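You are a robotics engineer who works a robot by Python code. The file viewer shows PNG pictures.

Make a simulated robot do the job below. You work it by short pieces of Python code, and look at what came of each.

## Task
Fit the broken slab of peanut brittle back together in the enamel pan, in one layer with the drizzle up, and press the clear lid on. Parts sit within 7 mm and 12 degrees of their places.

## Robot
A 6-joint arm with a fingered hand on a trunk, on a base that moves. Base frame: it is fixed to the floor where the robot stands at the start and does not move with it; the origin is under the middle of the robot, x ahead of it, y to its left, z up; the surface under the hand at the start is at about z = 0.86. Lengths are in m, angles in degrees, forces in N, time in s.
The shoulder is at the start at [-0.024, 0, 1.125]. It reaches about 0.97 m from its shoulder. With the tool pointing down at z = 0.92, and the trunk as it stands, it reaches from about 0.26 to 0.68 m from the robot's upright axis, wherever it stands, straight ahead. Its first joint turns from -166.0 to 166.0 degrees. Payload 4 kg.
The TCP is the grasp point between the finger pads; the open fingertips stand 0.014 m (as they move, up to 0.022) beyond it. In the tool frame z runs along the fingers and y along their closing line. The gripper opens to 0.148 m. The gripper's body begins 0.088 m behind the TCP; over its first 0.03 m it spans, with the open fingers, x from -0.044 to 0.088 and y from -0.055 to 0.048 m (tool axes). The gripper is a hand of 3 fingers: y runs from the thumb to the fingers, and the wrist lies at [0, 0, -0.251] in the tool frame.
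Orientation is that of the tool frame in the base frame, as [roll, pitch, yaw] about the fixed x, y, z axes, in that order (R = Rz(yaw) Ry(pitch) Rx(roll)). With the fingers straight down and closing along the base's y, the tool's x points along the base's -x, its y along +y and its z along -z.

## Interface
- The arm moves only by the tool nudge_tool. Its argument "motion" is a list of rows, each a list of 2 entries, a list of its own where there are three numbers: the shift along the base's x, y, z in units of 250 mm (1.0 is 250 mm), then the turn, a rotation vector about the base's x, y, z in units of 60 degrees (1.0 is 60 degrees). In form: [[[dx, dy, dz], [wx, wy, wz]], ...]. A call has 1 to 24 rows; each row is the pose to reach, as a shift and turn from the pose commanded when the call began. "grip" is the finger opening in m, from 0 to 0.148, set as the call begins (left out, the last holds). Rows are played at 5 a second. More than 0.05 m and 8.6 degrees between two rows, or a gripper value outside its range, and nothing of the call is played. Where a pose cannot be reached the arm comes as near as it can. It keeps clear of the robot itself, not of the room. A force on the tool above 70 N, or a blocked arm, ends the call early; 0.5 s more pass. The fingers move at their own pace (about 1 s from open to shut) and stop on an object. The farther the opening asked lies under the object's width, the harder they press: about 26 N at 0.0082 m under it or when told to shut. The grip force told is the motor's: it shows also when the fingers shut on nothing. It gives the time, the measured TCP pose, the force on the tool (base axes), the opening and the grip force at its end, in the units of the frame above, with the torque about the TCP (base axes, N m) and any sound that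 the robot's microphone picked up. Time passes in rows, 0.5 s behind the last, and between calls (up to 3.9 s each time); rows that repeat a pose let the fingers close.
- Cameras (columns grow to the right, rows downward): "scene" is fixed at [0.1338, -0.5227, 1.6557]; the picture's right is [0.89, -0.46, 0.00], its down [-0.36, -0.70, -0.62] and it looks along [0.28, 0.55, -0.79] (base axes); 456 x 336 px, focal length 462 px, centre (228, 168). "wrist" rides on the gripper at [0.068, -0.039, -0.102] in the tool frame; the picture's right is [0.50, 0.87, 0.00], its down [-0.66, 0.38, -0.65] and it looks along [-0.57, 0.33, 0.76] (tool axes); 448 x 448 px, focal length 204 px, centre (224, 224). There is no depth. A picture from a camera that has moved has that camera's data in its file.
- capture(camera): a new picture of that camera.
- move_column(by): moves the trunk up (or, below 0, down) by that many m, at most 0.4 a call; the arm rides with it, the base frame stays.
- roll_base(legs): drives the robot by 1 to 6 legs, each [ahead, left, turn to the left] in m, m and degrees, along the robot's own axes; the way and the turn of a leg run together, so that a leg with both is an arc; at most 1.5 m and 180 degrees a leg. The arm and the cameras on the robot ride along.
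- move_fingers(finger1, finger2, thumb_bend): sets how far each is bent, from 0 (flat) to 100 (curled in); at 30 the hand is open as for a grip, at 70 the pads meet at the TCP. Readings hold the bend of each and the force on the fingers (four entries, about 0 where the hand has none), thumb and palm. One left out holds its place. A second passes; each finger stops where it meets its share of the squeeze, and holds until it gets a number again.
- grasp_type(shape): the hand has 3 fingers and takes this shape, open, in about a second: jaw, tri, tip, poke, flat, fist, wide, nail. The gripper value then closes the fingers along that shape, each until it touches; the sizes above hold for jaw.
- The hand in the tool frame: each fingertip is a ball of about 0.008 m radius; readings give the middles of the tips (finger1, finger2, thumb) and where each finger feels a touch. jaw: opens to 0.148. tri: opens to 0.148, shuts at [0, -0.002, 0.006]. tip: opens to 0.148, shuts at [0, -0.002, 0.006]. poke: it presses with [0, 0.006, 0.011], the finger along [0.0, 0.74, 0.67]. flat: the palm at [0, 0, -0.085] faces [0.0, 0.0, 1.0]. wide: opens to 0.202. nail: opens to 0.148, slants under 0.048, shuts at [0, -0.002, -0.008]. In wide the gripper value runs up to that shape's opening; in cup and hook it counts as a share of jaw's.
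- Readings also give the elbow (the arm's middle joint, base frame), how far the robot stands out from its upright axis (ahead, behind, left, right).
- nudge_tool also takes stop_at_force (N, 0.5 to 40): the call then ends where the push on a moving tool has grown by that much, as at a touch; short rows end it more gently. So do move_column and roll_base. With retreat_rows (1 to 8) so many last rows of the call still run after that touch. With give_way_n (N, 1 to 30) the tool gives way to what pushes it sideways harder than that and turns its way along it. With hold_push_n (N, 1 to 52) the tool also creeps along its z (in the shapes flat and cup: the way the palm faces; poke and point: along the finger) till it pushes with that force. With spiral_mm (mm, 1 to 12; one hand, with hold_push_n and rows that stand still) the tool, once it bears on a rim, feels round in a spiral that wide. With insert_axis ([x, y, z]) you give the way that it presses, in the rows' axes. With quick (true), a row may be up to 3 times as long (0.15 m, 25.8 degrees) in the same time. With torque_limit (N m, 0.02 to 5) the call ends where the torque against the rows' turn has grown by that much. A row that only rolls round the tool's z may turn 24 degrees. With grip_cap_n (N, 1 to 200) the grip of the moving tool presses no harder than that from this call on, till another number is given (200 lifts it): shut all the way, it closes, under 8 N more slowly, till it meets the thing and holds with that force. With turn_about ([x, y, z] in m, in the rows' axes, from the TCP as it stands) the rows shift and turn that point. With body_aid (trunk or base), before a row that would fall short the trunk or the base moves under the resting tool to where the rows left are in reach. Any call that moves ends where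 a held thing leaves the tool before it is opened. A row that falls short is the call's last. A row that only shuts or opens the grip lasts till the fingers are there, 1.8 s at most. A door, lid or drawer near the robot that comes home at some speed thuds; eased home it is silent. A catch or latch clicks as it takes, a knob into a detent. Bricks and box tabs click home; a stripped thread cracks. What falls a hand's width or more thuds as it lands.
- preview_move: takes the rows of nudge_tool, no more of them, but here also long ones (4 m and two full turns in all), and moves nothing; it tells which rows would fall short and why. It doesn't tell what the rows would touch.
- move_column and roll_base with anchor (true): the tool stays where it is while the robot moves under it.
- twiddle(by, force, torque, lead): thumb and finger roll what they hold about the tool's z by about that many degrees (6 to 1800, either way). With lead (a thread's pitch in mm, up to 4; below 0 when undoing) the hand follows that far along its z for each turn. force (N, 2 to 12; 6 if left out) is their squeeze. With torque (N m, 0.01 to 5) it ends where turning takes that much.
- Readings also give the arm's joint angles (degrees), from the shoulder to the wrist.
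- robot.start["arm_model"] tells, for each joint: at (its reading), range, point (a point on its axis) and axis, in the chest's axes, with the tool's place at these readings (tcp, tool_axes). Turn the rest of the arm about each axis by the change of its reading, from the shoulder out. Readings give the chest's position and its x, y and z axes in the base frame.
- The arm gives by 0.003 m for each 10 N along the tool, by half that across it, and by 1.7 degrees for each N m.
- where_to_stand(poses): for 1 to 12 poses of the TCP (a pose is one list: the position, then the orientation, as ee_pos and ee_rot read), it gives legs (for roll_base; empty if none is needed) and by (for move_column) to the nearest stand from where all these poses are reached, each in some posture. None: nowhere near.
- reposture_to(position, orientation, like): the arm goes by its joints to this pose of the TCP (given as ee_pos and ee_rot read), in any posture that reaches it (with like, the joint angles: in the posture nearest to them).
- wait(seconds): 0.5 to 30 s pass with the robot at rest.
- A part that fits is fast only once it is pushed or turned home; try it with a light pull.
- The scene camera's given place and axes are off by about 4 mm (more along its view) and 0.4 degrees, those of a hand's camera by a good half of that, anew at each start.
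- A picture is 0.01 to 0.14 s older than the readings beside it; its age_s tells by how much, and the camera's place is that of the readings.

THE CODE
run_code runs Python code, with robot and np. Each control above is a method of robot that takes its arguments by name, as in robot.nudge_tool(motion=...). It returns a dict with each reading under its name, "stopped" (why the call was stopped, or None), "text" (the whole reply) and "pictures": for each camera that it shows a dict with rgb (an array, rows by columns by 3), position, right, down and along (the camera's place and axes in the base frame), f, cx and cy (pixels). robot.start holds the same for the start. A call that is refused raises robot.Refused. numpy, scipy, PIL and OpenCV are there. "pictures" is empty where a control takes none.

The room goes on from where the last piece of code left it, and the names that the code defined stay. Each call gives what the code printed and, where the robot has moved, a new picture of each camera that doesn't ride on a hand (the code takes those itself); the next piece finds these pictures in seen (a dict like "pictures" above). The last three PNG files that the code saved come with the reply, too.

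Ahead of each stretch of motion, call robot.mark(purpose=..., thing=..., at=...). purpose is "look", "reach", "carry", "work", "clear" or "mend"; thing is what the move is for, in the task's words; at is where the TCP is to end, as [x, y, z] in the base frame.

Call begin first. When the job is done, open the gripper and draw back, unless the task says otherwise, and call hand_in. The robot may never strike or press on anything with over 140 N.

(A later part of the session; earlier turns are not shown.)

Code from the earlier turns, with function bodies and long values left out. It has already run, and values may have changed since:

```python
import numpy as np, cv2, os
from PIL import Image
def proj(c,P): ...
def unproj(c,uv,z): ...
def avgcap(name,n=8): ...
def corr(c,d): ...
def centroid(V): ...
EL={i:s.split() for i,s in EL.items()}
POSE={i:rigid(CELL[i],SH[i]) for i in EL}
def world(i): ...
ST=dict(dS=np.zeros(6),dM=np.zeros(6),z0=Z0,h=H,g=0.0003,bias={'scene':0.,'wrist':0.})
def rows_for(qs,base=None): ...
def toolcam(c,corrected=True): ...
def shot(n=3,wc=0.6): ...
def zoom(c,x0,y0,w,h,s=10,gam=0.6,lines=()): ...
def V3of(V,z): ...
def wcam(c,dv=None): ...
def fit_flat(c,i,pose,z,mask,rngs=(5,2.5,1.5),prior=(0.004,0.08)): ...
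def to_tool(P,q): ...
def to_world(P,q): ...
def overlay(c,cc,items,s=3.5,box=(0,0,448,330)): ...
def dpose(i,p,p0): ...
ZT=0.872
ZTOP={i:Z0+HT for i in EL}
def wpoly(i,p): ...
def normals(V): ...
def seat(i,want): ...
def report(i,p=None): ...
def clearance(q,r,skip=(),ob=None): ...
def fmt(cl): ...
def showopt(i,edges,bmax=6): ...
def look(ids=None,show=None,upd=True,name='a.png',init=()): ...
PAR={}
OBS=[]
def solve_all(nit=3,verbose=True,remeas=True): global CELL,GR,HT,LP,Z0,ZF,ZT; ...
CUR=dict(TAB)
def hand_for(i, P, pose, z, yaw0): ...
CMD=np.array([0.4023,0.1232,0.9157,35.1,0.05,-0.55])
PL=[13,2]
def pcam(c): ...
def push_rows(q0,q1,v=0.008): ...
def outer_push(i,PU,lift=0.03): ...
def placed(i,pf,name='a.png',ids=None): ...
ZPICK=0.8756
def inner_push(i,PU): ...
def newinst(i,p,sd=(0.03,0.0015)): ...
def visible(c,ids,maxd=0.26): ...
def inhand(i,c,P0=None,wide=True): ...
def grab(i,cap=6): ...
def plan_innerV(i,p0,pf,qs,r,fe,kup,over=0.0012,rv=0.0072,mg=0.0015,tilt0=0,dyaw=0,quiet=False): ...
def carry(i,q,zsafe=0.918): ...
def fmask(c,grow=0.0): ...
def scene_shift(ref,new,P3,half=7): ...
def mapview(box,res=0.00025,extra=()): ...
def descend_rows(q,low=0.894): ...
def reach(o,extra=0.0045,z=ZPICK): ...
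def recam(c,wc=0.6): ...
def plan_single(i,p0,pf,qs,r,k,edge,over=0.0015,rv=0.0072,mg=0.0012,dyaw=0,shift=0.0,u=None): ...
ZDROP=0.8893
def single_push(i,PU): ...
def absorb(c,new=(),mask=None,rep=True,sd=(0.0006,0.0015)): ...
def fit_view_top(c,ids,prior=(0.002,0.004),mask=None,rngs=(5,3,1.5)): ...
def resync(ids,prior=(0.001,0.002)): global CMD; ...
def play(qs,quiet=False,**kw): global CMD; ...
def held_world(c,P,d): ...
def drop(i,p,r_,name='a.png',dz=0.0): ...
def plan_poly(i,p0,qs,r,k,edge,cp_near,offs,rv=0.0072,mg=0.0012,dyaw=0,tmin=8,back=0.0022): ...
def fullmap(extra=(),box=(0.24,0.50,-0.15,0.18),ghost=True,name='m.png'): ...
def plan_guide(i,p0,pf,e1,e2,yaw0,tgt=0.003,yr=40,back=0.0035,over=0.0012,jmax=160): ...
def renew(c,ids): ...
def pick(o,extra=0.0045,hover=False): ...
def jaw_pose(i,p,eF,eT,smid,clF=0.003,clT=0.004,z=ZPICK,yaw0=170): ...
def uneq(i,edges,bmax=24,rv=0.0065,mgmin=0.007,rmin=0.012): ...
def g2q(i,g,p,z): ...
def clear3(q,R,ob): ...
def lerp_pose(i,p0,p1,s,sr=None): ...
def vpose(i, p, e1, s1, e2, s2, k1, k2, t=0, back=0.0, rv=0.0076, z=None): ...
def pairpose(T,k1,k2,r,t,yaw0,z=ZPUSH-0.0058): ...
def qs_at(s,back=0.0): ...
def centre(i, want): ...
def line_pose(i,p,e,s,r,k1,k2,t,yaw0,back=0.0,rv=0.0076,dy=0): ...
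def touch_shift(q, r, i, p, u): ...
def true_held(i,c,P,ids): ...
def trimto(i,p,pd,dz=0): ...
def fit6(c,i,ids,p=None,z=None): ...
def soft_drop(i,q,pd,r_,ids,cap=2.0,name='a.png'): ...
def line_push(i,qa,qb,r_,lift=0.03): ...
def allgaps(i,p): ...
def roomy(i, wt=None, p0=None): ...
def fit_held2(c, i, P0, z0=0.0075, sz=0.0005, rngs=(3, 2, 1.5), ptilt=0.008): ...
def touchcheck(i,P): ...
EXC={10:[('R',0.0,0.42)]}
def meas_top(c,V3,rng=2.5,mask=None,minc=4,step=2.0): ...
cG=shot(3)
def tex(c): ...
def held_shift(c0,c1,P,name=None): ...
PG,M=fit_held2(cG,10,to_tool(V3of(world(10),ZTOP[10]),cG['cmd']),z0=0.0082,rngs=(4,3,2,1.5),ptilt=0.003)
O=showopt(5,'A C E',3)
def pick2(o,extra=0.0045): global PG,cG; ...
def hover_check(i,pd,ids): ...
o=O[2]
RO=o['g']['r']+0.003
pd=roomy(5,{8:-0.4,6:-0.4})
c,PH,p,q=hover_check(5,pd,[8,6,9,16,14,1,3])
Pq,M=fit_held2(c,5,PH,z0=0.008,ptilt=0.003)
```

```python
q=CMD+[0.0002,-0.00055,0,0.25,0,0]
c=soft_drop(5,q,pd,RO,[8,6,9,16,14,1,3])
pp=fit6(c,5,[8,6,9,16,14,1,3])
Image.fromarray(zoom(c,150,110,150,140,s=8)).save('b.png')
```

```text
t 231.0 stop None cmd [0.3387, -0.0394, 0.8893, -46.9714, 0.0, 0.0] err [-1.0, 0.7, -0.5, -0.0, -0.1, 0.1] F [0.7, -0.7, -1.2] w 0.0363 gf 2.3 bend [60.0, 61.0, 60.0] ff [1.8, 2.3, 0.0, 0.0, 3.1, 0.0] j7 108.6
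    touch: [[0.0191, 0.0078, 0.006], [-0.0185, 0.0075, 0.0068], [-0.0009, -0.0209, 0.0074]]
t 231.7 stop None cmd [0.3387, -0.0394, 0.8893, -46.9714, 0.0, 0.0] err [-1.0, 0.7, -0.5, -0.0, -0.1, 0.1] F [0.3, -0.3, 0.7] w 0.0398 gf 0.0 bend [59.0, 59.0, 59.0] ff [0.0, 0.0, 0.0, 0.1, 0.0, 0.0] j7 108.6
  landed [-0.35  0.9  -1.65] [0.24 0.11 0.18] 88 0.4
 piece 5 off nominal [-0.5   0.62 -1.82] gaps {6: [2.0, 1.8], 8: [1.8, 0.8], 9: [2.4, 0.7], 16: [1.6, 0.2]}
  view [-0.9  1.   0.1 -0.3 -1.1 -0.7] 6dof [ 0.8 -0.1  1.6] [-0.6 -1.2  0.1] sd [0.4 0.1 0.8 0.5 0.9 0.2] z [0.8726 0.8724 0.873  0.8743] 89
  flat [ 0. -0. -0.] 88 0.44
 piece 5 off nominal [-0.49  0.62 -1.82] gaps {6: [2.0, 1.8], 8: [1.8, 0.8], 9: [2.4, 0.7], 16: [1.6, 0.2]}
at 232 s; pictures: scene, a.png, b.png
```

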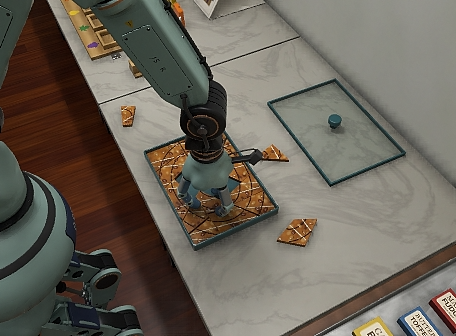

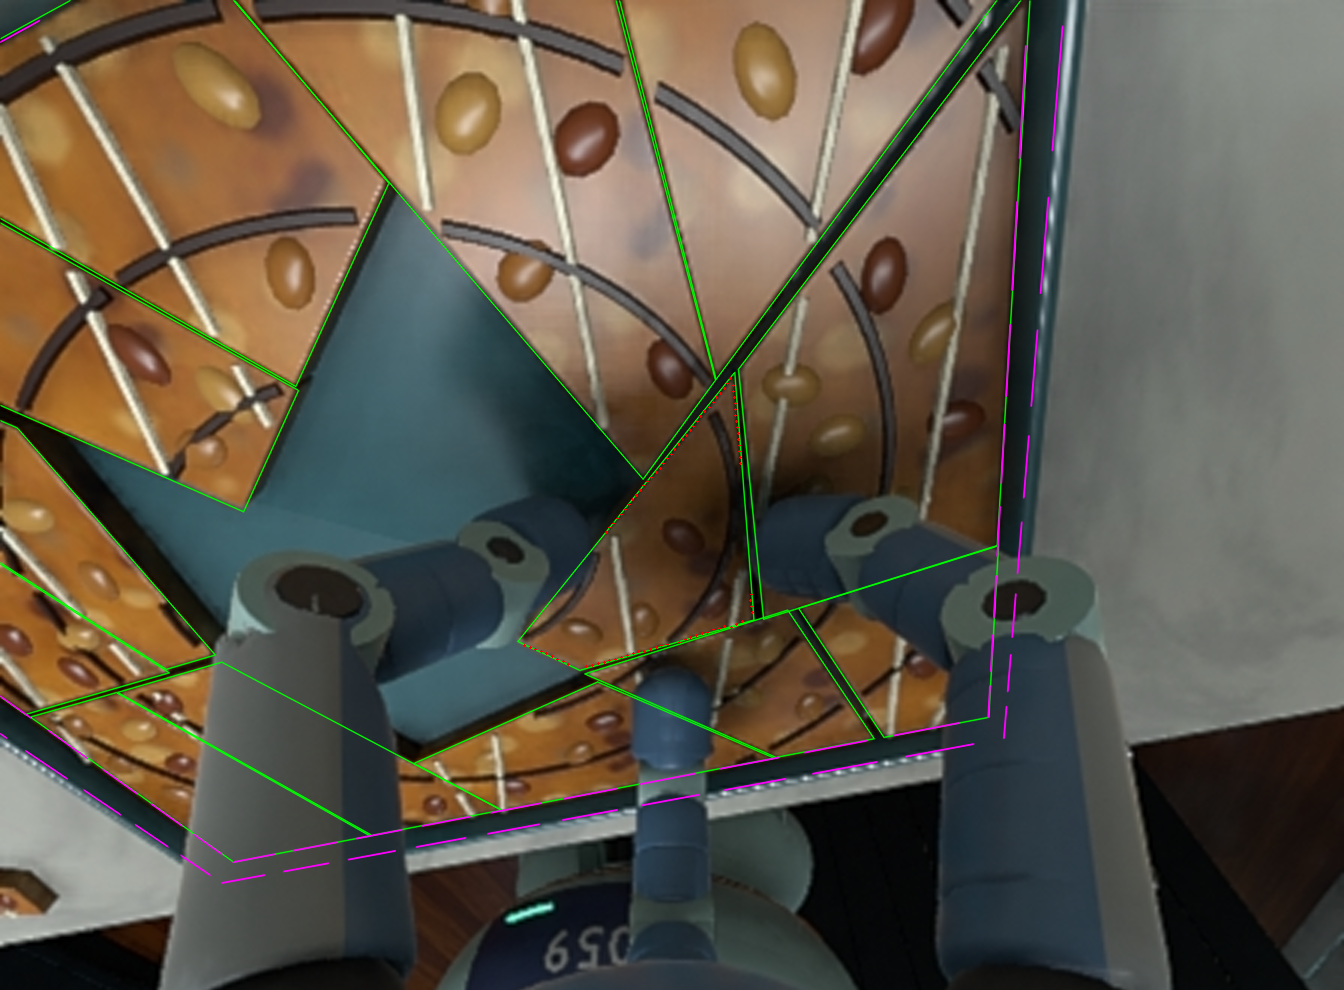

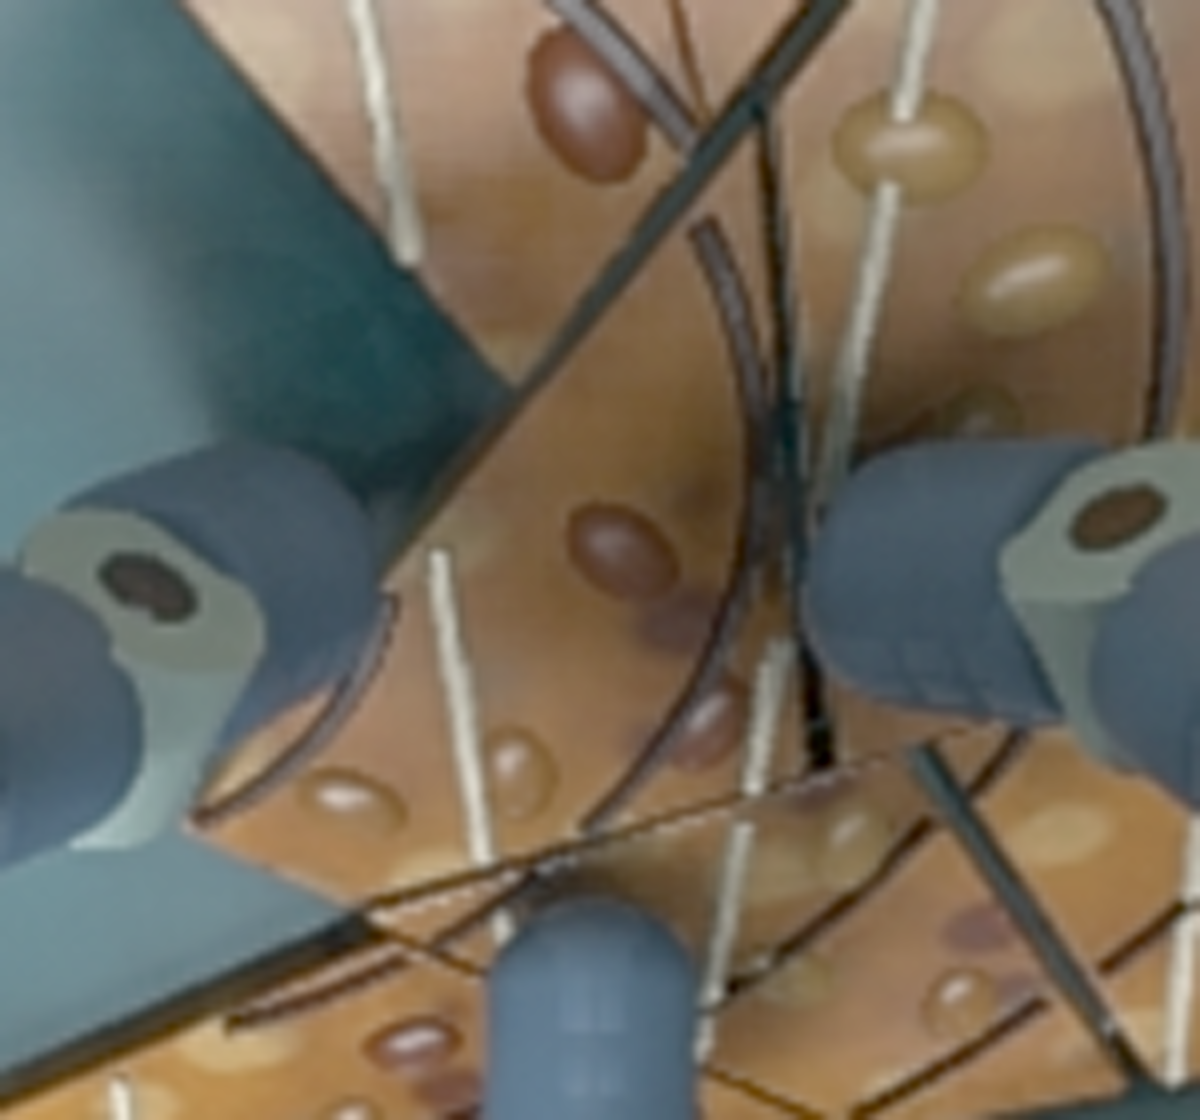

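```python
CMD[:3]+=[-0.0005,0.0005,-0.0002]; POSE[5]=pp
PU=plan_poly(5,pp,CMD,RO,2,'C',(0.349,-0.021),[(-0.0008,-0.0012),(-0.0014,-0.0023),(-0.0018,-0.003)])
for q in PU['rows'][:4]: print(fmt(clearance(q,RO)))
t=robot.preview_move(motion=rows_for(PU['rows']))['text']; print(t[:200])
if t.startswith('every'):
    r=single_push(5,PU); pf=seat(5,{9:0,16:0}); c=placed(5,pf); absorb(c,new=[5,16])
```

```text
poly tilt 10 slide 4.5 [(2.3, 9), (2.3, 16), (14.2, 8)]
[(2.5, 9), (2.5, 16), (2.9, 5)]
[(2.3, 9), (2.3, 16), (1.2, 5)]
[(2.3, 9), (2.3, 16), (-0.8, 5)]
[(2.3, 9), (2.3, 16), (-2.0, 5)]
every row is in reach
fingertips at the last pose, as now bent (base frame): [[0.342, -0.064, 0.907], [0.31, -0.029, 0.907], [0.357, -0.017, 0.906]]
t 234.4 stop None cmd [0.3367, -0.0363, 0.9124, -46.9714, -1.3647, 1.462] err [0.7, -0.9, 1.3, 0.1, -0.1, 0.2] F [0.1, -0.1, 0.2] w 0.0408 gf 0.0 bend [59.0, 59.0, 59.0] ff [0.1, 0.1, 0.1, 0.1, 0.0, 0.0] j7 114.4
  see 0 [-0.48  0.9  -0.02] [0.22 0.1  0.09] 127 0.39 *
  see 1 [-0.29  1.45  0.07] [0.38 0.15 0.29] 85 0.47 *
  see 2 [-0.76 -0.41  0.34] [0.96 0.52 0.74] 19 0.36 
  see 3 [-0.6   0.96  0.21] [0.13 0.05 0.05] 141 0.18 *
  see 5 [-2.72  3.56 -0.13] [0.35 0.21 0.24] 61 0.39 *
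  see 6 [-0.4   1.03  0.26] [0.15 0.08 0.06] 121 0.23 *
  see 8 [-0.59  0.87 -0.23] [0.11 0.17 0.05] 156 0.46 *
  see 9 [-0.32  0.78  0.26] [0.1  0.09 0.06] 169 0.33 *
  see 10 [-0.11  0.79  0.41] [0.51 0.26 0.12] 58 0.27 *
  see 11 [-0.48  0.83 -0.22] [0.75 0.16 0.3 ] 34 0.3 
  see 13 [-0.67  1.68 -0.41] [0.97 0.21 0.56] 32 0.28 
  see 16 [-0.69  0.32  0.1 ] [0.36 0.18 0.26] 55 0.26 *
slab 262.1 181.1 g 0.41+-0.05 z0 0.8603 h 6.73 zf 0.8648 bt [-0.39  0.2 ] dM [-0.5  1.  -3.1 -4.   2.  -4.1] med 0.42 maxshape 0.19
  view [ 0.3 -0.9  0.1  0.1 -0.2 -0.8]
 piece 0 off nominal [ 0.54 -2.52  0.27] gaps {'TOP': [0.3, 0.5], 3: [0.4, 0.7], 10: [3.4, 3.4], 15: [3.2, 3.4]}
 piece 1 off nominal [-0.76  0.98  0.04] gaps {'BOT': [0.0, 0.1], 2: [0.2, 0.0], 16: [0.7, 0.9]}
 piece 3 off nominal [ 0.97 -1.9  -0.  ] gaps {'TOP': [-0.1, -0.1], 0: [0.7, 0.4], 8: [0.2, -0.0]}
 piece 5 off nominal [-3.44  1.54 -0.29] gaps {6: [2.6, 2.6], 8: [2.6, 2.2], 9: [2.5, 2.4], 16: [-1.7, -1.7]}
 piece 6 off nominal [ 0.57 -0.97  0.23] gaps {'RIGHT': [-0.6, -0.5], 'TOP': [0.1, 0.4], 5: [2.6, 2.7], 8: [0.5, 0.2], 9: [2.2, 2.6]}
 piece 8 off nominal [ 0.8  -1.46  0.51] gaps {'TOP': [-0.1, 0.3], 3: [-0.0, 0.2], 5: [2.3, 2.6], 6: [0.2, 0.5]}
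 piece 9 off nominal [-1.79 -0.39 -0.15] gaps {'RIGHT': [0.1, -0.1], 5: [2.4, 2.5], 6: [2.6, 2.2], 14: [0.0, -0.1], 16: [-0.1, -0.1]}
 piece 10 off nominal [0.96 1.32 0.2 ] gaps {0: [3.4, 3.4], 2: [2.6, 2.5], 11: [0.5, 0.5], 15: [0.5, 0.6]}
 piece 11 off nominal [-0.34  0.6   0.22] gaps {'LEFT': [-0.3, -0.1], 2: [1.4, 1.4], 10: [0.5, 0.5], 13: [1.2, 1.4], 18: [1.2, 1.3]}
 piece 16 off nominal [-0.87  0.9  -0.17] gaps {'BOT': [-0.0, -0.1], 1: [0.9, 0.7], 5: [-1.8, -1.7], 9: [-0.1, -0.1], 14: [2.3, 2.1]}
at 234 s; pictures: scene, a.png
```

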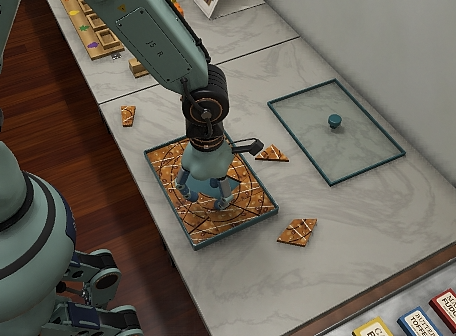

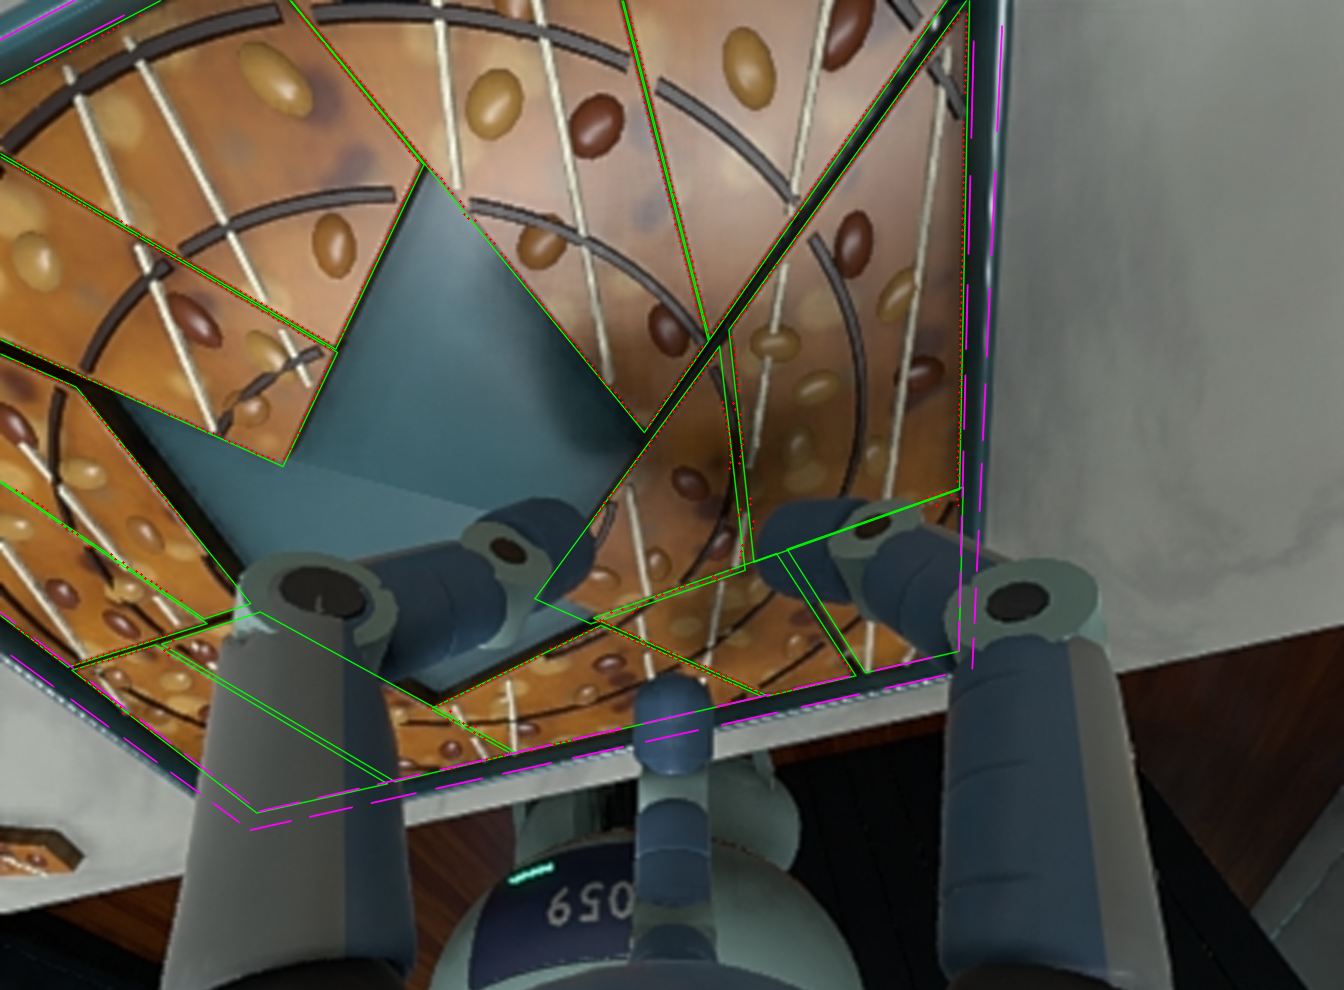

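```python
CMD[1]-=0.0003
EXC[5]=[('E',0.15,0.85)]
OBS[:]=[o_ for o_ in OBS if not(o_['c'] is c and o_['i']==5)]; CUR[5]=None; POSE[5]=seat(5,{9:0,16:0})
cc=wcam(c,PAR[c['key']]); p_,f=fit_flat(cc,5,POSE[5],ZT,fmask(c,-0.0005),rngs=(2,1.5),prior=(0.0007,0.02)); print(dpose(5,p_,POSE[5]),f['n'],f['med']); POSE[5]=p_
CUR[5]=newinst(5,p_); OBS.append(dict(c=c,cam='wrist',i=5,inst=CUR[5],zk='zf',type='top',mask=fmask(c,-0.0005),rng=1.5)); solve_all(3); report(5); report(16)
Image.fromarray(zoom(c,150,90,150,140,s=8,lines=[(proj(cc,V3of(world(5),ZT)),(0,255,0))])).save('b.png')
O=showopt(12,'G H J',3); roomy(12)
fullmap([(O[0]['qs'],O[0]['g']['r'],(255,0,0))]); O17=showopt(17,'D H J',1)
```

```text
[ 0.36 -0.25 -0.39] 65 0.58
slab 262.0 181.1 g 0.41+-0.05 z0 0.8603 h 6.73 zf 0.8648 bt [-0.39  0.2 ] dM [-0.5  1.  -3.1 -4.   2.  -4. ] med 0.42 maxshape 0.10
 piece 5 off nominal [-1.08 -1.46 -0.53] gaps {6: [2.7, 2.6], 8: [2.6, 2.2], 9: [-0.0, -0.4], 16: [0.6, 0.3]}
 piece 16 off nominal [-0.96  0.83 -0.18] gaps {'BOT': [-0.1, -0.2], 1: [1.0, 0.7], 5: [0.4, 0.6], 9: [0.0, 0.0], 14: [2.3, 2.1]}
0 ['J', 'H', 'G'] b27 r25.8 mg17 com3 yaw 24->174 pick [(122.7, 'TOP'), (85.2, 'LEFT'), (110.8, 17)] place [(23.1, 0), (2.5, 3), (2.5, 8)]
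1 ['J', 'H', 'G'] b27 r25.7 mg18 com3 yaw 27->177 pick [(124.5, 'TOP'), (83.5, 'LEFT'), (109.4, 17)] place [(24.5, 0), (2.5, 3), (2.5, 8)]
 piece 12 off nominal [-1.78  1.04 -0.07] gaps {3: [1.7, 1.6], 5: [1.6, 1.8], 8: [4.5, 4.0]}
0 ['J', 'D', 'H'] b24 r24.0 mg17 com-0 yaw -22->-54 pick [(93.9, 12), (135.6, 'BOT'), (118.6, 12)] place [(19.1, 8), (26.0, 0), (2.5, 0)]
1 ['H', 'J', 'D'] b24 r24.0 mg17 com-0 yaw 98->66 pick [(118.6, 12), (93.9, 12), (135.5, 'BOT')] place [(2.5, 0), (19.1, 8), (26.0, 0)]
2 ['D', 'H', 'J'] b24 r24.0 mg17 com-0 yaw 218->186 pick [(135.6, 'BOT'), (118.6, 12), (97.2, 12)] place [(26.0, 0), (2.5, 0), (21.5, 8)]
at 234 s; pictures: b.png, m.png
```

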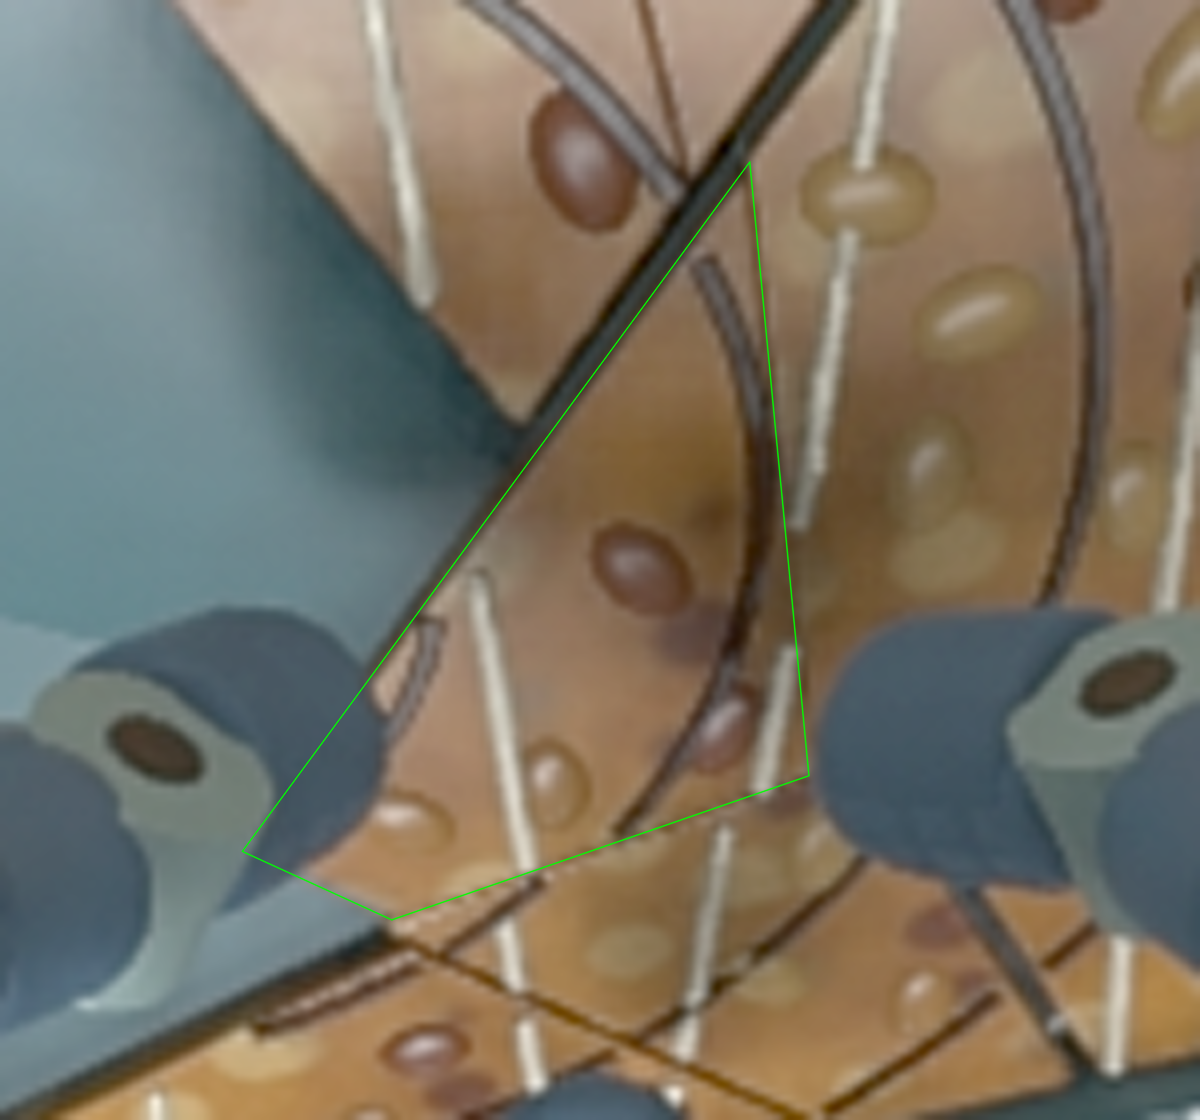

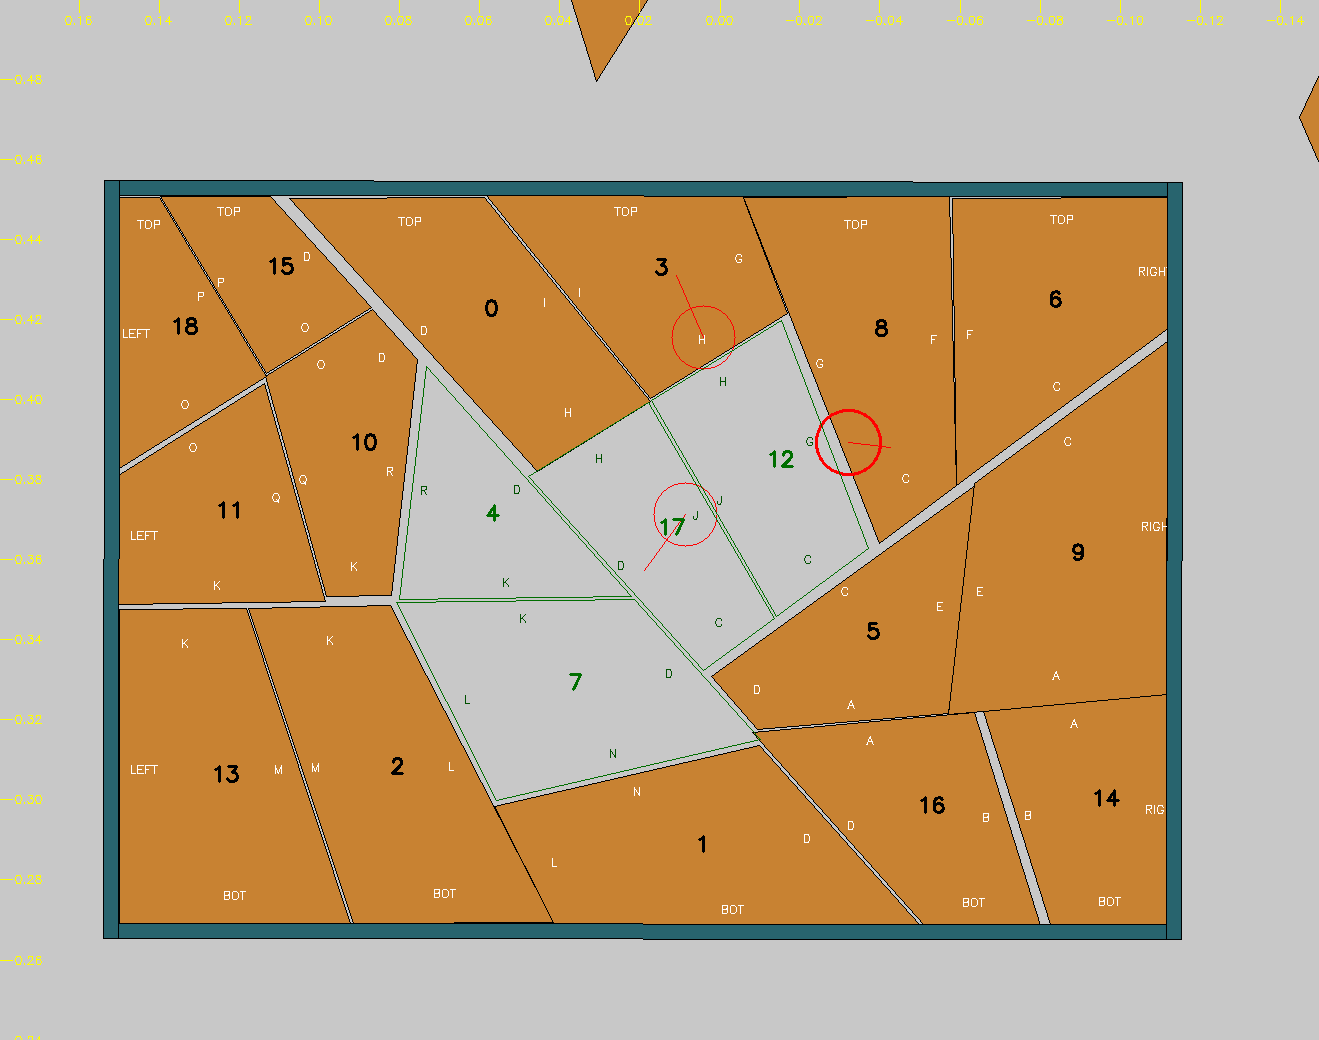

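```python
cs=avgcap('scene',6); csc=corr(cs,ST['dS'])
Image.fromarray(zoom(cs,110,10,120,110,s=9,gam=0.8)).save('a.png')
for uv,z in (((135.5,77.5),0.86),((187,61),0.86),((138,60.5),0.89),((149,57),0.89),((160.5,53.5),0.89),((172,50),0.89)): print(uv,unproj(csc,np.array(uv,float),z).round(3))
P=unproj(csc,np.array([138,60.5]),0.89)
for h in (0.95,1.0,1.02,1.05): print(h,proj(csc,np.r_[P[:2],h]).round(1))
q=O[0]['qp']; print(q,to_world(np.array([[0.068,-0.039,-0.102]]),q))
```

```text
(135.5, 77.5) [0.342 0.419 0.86 ]
(187, 61) [0.488 0.418 0.86 ]
(138, 60.5) [0.363 0.444 0.89 ]
(149, 57) [0.393 0.444 0.89 ]
(160.5, 53.5) [0.426 0.443 0.89 ]
(172, 50) [0.458 0.443 0.89 ]
0.95 [134.1  41.2]
1.0 [130.7  23.9]
1.02 [129.2  16.6]
1.05 [126.9   5.3]
[ 0.43704815  0.28857748  0.8756     24.27026796  0.          0.        ] [[0.48300747 0.35208134 0.9776    ]]
at 234 s; pictures: a.png
```

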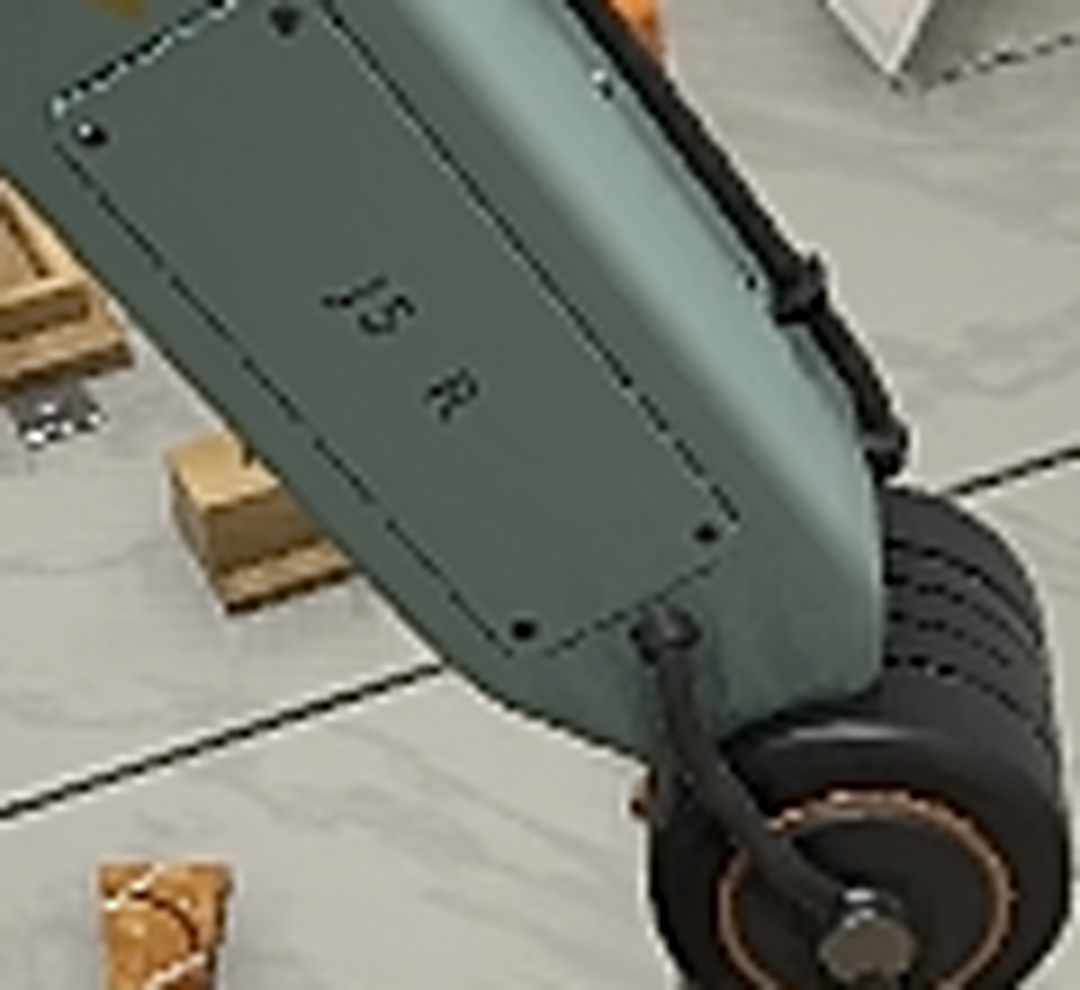

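```python
o=O[0]; PH=pick2(o,0.005); RO=o['g']['r']+0.003
```

```text
t 237.5 stop None cmd [0.437, 0.2886, 0.8756, 24.2703, 0.0, 0.0] err [-0.7, 0.1, 0.6, 0.1, -0.2, 0.0] F [0.2, 1.0, -1.3] w 0.0451 gf 0.0 bend [58.0, 58.0, 58.0] ff [0.1, 0.0, 0.0, 0.1, 0.0, 0.0] j7 91.2
  see 12 [ 0.04 -0.08  0.17] [0.28 0.1  0.12] 114 0.93 *
slab 262.0 181.1 g 0.41+-0.05 z0 0.8603 h 6.73 zf 0.8647 bt [-0.38  0.2 ] dM [-0.5  1.  -3.  -4.   1.9 -4. ] med 0.42 maxshape 0.04
  view [-0.1 -0.1 -0.5  0.1 -0.1 -0. ]
t 238.5 stop None cmd [0.437, 0.2886, 0.8756, 24.2703, 0.0, 0.0] err [-0.6, 0.1, 0.9, 0.1, -0.2, 0.0] F [-0.3, 0.1, 0.9] w 0.037 gf 5.0 bend [61.0, 61.0, 60.0] ff [4.4, 4.5, 0.0, 0.0, 4.3, 0.0] j7 91.2
    touch: [[0.019, 0.0081, 0.006], [-0.0172, 0.0088, 0.0066], [0.0034, -0.0199, 0.0061]]
[[0.0211, 0.0132, 0.0049], [-0.0212, 0.0131, 0.0055], [0.0006, -0.0253, 0.0057]]
  held2 [ 0.72  1.55 -0.  ] [ 0.  -0.   0.3] bias 0.78 77 med 0.57
  tip distances [5.0, 5.5, 5.7]
at 239 s; pictures: scene, a.png, b.png
```

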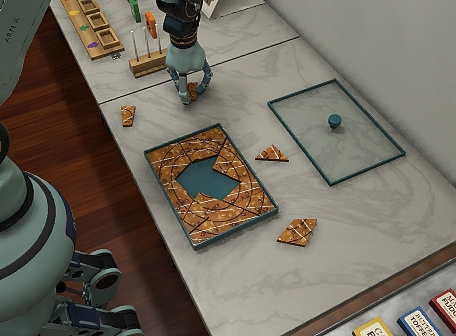

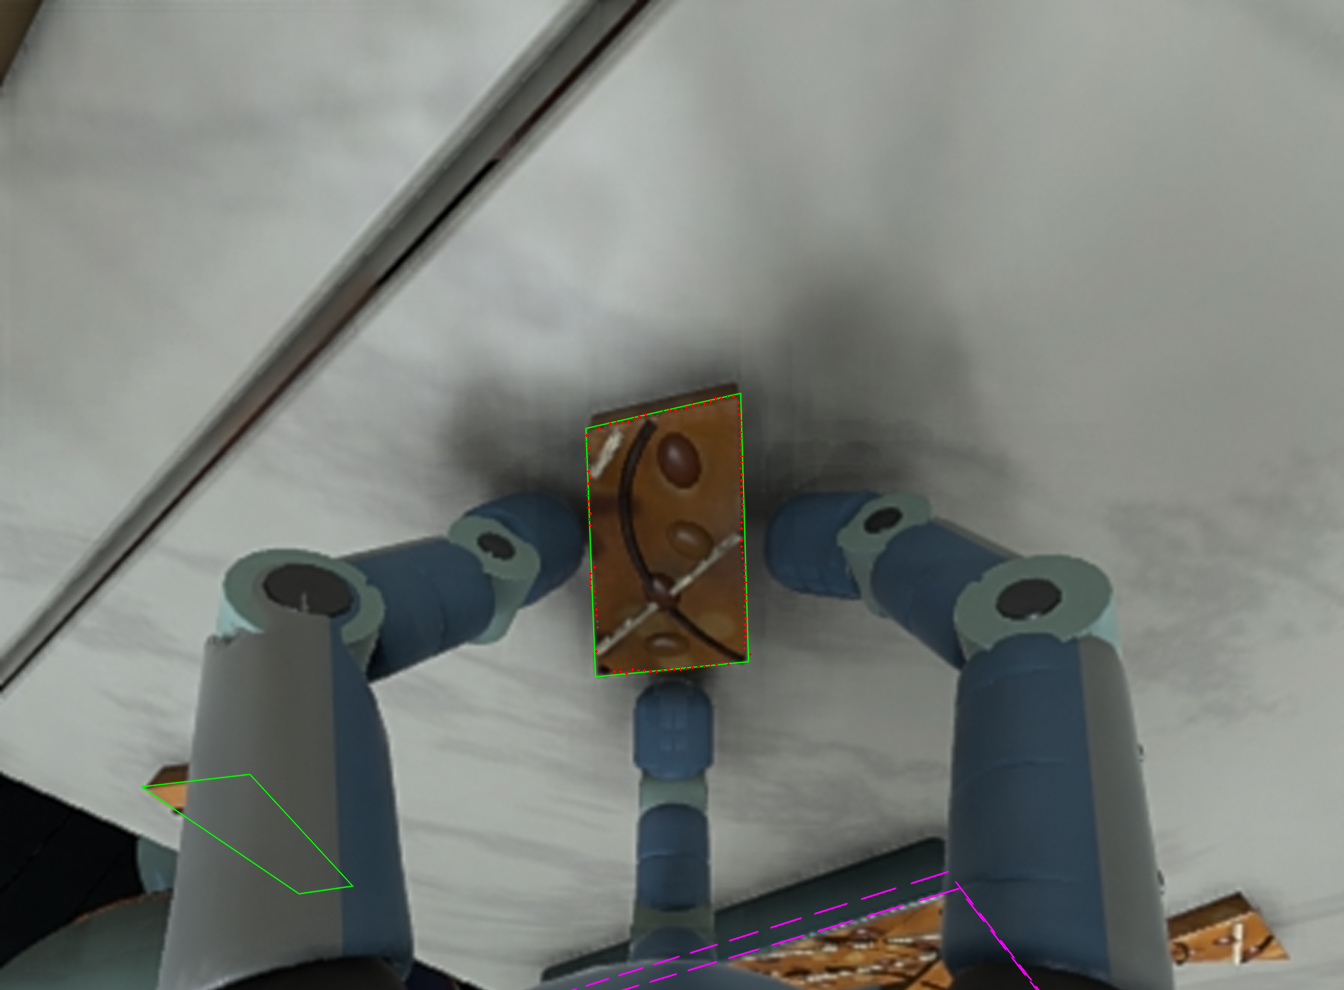

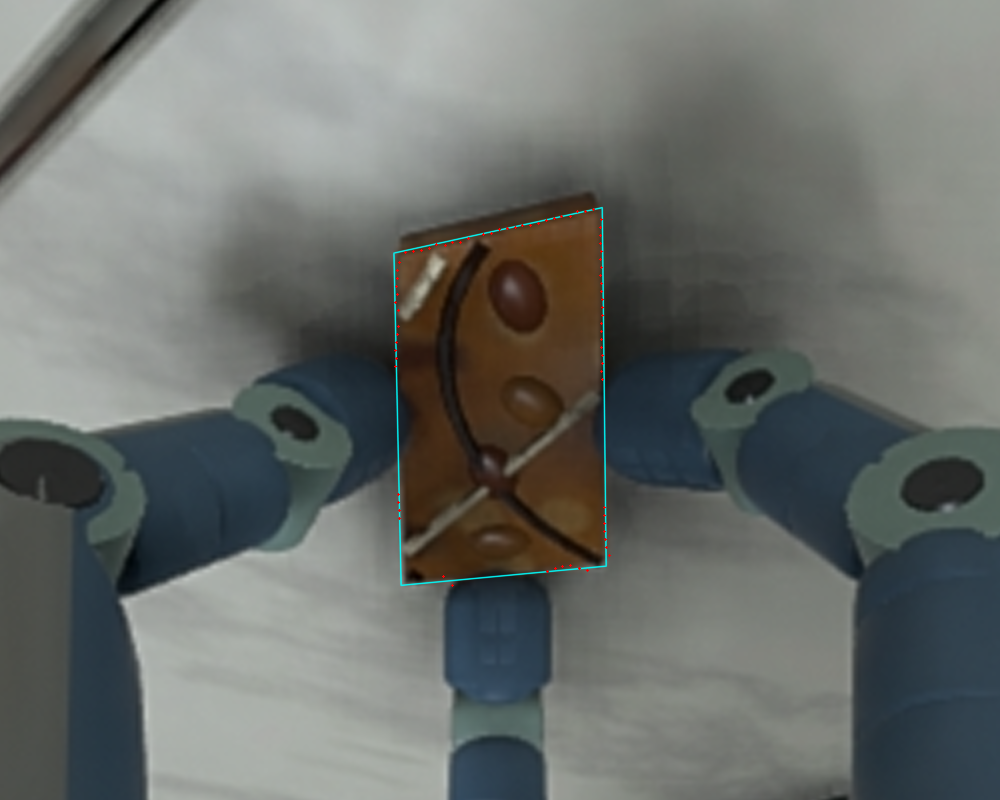

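```python
pd=seat(12,{3:1.5,5:2.2,8:7}); report(12,pd); q=hand_for(12,PG,pd,ZDROP,o['qs'][3]); print(fmt(clearance(q,RO,skip=[12])))
r=carry(12,q); c,PH,p,q=hover_check(12,pd,[8,6,9,16,5,1,3,0])
Pq,M=fit_held2(c,12,PH,z0=0.008,ptilt=0.003); p2,_=true_held(12,c,Pq,[8,6,9,16,5,1,3,0]); q2=trimto(12,p2,pd)
```

```text
piece 12 off nominal [-3.04  3.5   0.14] gaps {3: [1.4, 1.4], 5: [2.0, 2.3], 8: [7.2, 6.8]}
[(24.4, 0), (2.8, 3), (2.8, 8)]
t 243.7 stop None cmd [0.3897, -0.0043, 0.8893, 174.3796, 0.0, 0.0] err [-1.5, -1.1, 0.3, 0.1, -0.1, 0.0] F [-0.1, -0.4, -0.7] w 0.036 gf 6.1 bend [61.0, 61.0, 60.0] ff [4.7, 4.1, 0.0, 0.0, 5.1, 0.0] j7 -103.6
    touch: [[0.0192, 0.0087, 0.007], [-0.0171, 0.0081, 0.0075], [0.0031, -0.0204, 0.0059]]
  moved in hand [ 0.35 -0.51] 0.16 n 3532 corr 0.84
  tip distances [5.2, 6.2, 5.4]
  view [ 0.1   0.22  0.48 -5.54 -2.01 -2.02] [0.29 0.26 0.07 1.77 2.24 0.6 ] 0.72 top z [0.8819 0.8818 0.8816 0.8817]
 piece 12 off nominal [-3.13  2.35 -0.08] gaps {3: [2.2, 2.1], 5: [1.3, 1.5], 8: [6.3, 5.7]}
  trim [0.07 1.19 0.   0.22 0.   0.  ]
  held2 [-0.17  0.14 -0.01] [ 0.  0. -0.] bias 1.27 80 med 0.22
  view [ 0.12  0.19  0.48 -5.42 -1.95 -1.94] [0.29 0.26 0.07 1.77 2.23 0.59] 0.72 top z [0.8821 0.882  0.8818 0.8819]
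 piece 12 off nominal [-2.95  2.47 -0.06] gaps {3: [1.9, 1.9], 5: [1.5, 1.7], 8: [6.3, 5.7]}
  trim [-0.11  1.06  0.    0.2   0.    0.  ]
at 244 s; pictures: scene, a.png
```

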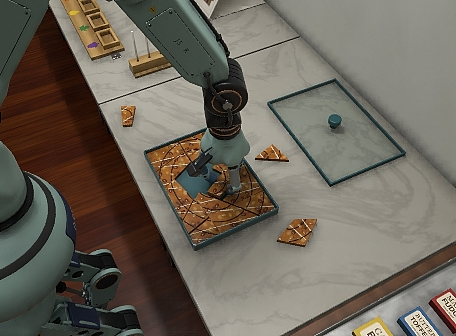

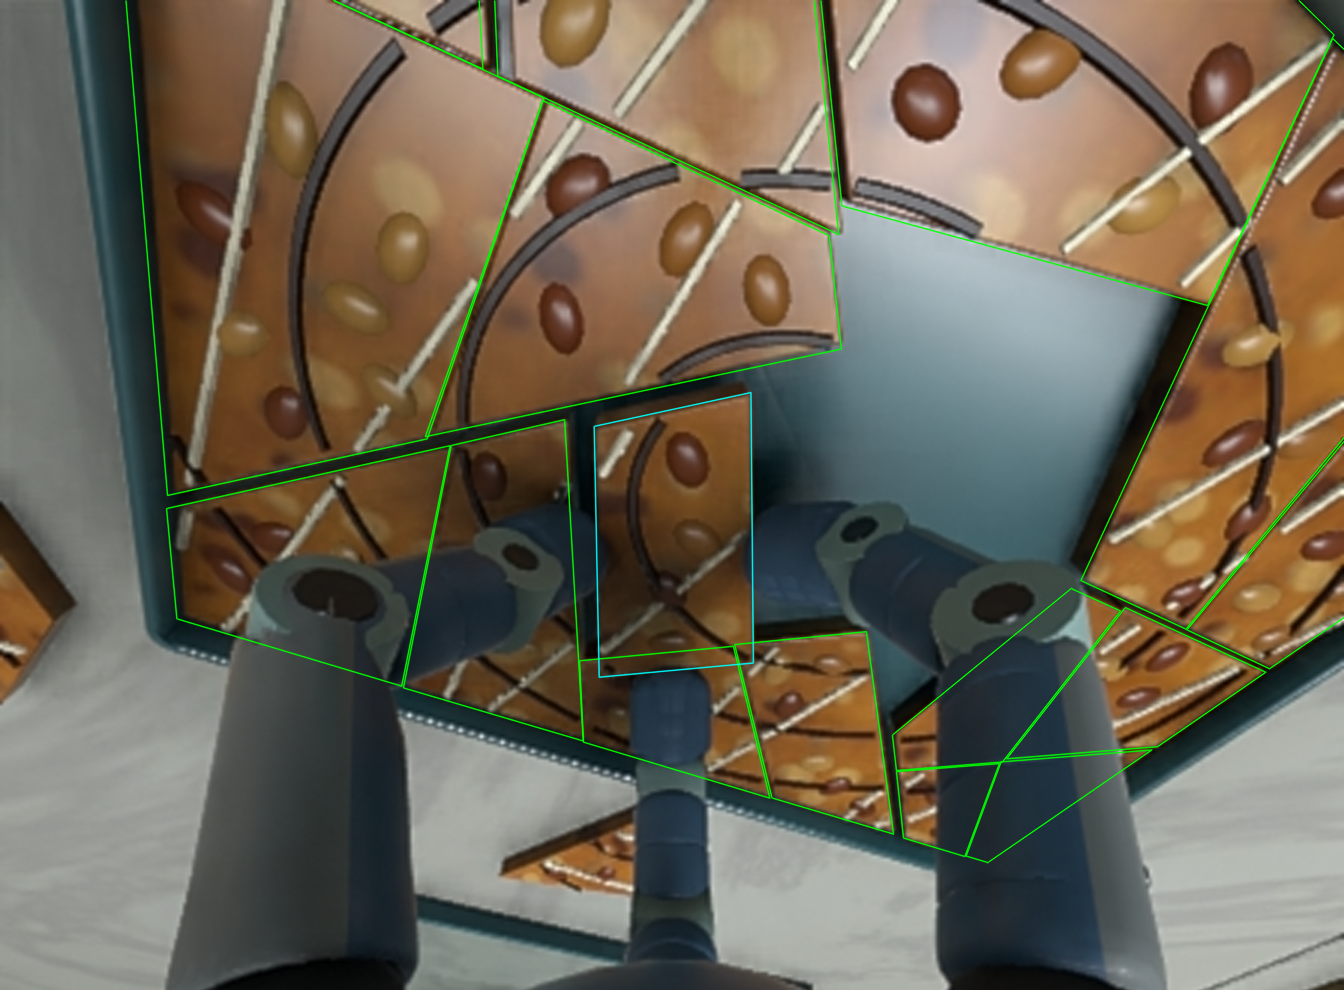

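```python
q=CMD+[0.0,0.0009,-0.0003,0.2,0,0]
c=soft_drop(12,q,pd,RO,[8,6,9,16,5,1,3,0])
pp=fit6(c,12,[8,6,9,16,5,1,3,0]); POSE[12]=pp
pf=seat(12,{3:1.5,5:1.5,8:0}); d=centroid(wpoly(12,pf))-centroid(world(12)); u=d/np.linalg.norm(d); print(d)
V=world(12); N=normals(V); e=EL[12].index('J'); cp=centroid(V)-u*((V[e]-centroid(V))@N[e])/(-u@N[e])
PU=plan_poly(12,pp,CMD,RO,0,'J',cp,[d*0.5,d-u*0.0008,d+u*0.0006,d+u*0.0013])
for q in PU['rows'][:4]: print(fmt(clearance(q,RO)))
print(robot.preview_move(motion=rows_for(PU['rows']))['text'][:200])
```

```text
t 244.3 stop None cmd [0.3897, -0.0034, 0.889, 174.5796, 0.0, 0.0] err [-1.1, -0.9, 0.9, -0.1, -0.1, 0.0] F [-0.2, -0.1, -0.3] w 0.0371 gf 3.3 bend [60.0, 60.0, 60.0] ff [2.9, 1.9, 0.0, 0.1, 2.9, 0.1] j7 -103.4
    touch: [[0.0192, 0.0071, 0.0075], [-0.0172, 0.0088, 0.0052], [0.0028, -0.0198, 0.006]]
t 245.3 stop None cmd [0.3897, -0.0034, 0.889, 174.5796, 0.0, 0.0] err [-1.0, -0.9, 0.4, -0.1, -0.1, 0.0] F [0.3, 0.0, 0.1] w 0.0412 gf 0.1 bend [59.0, 59.0, 59.0] ff [0.1, 0.1, 0.0, 0.0, 0.0, 0.1] j7 -103.4
  landed [-0.32  0.2  -0.1 ] [0.34 0.09 0.13] 99 0.56
 piece 12 off nominal [-3.36  3.7   0.04] gaps {3: [1.6, 1.6], 5: [1.8, 2.1], 8: [7.5, 7.1]}
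  view [-0.4  0.9  0.1 -7.  -1.6 -4.5] 6dof [-0.6 -0.4  1.7] [-1.   0.7  0. ] sd [0.1 0.1 0.2 0.4 0.3 0.1] z [0.8738 0.8727 0.8724 0.8736] 101
  flat [-0.   -0.02 -0.04] 100 0.57
 piece 12 off nominal [-3.36  3.68 -0.  ] gaps {3: [1.6, 1.6], 5: [1.8, 2.1], 8: [7.5, 7.0]}
[ 0.00397534 -0.00627337]
  poly tilt 10 slide -0.8 [(21.3, 0), (2.4, 3), (2.4, 8)]
[(3.0, 12), (2.5, 3), (2.5, 8)]
[(1.2, 12), (2.4, 3), (2.4, 8)]
[(-0.8, 12), (2.4, 3), (2.4, 8)]
[(-3.7, 12), (2.4, 3), (2.4, 8)]
every row is in reach
fingertips at the last pose, as now bent (base frame): [[0.371, 0.007, 0.906], [0.419, 0.003, 0.907], [0.391, -0.038, 0.907]]
at 245 s; pictures: scene, a.png
```

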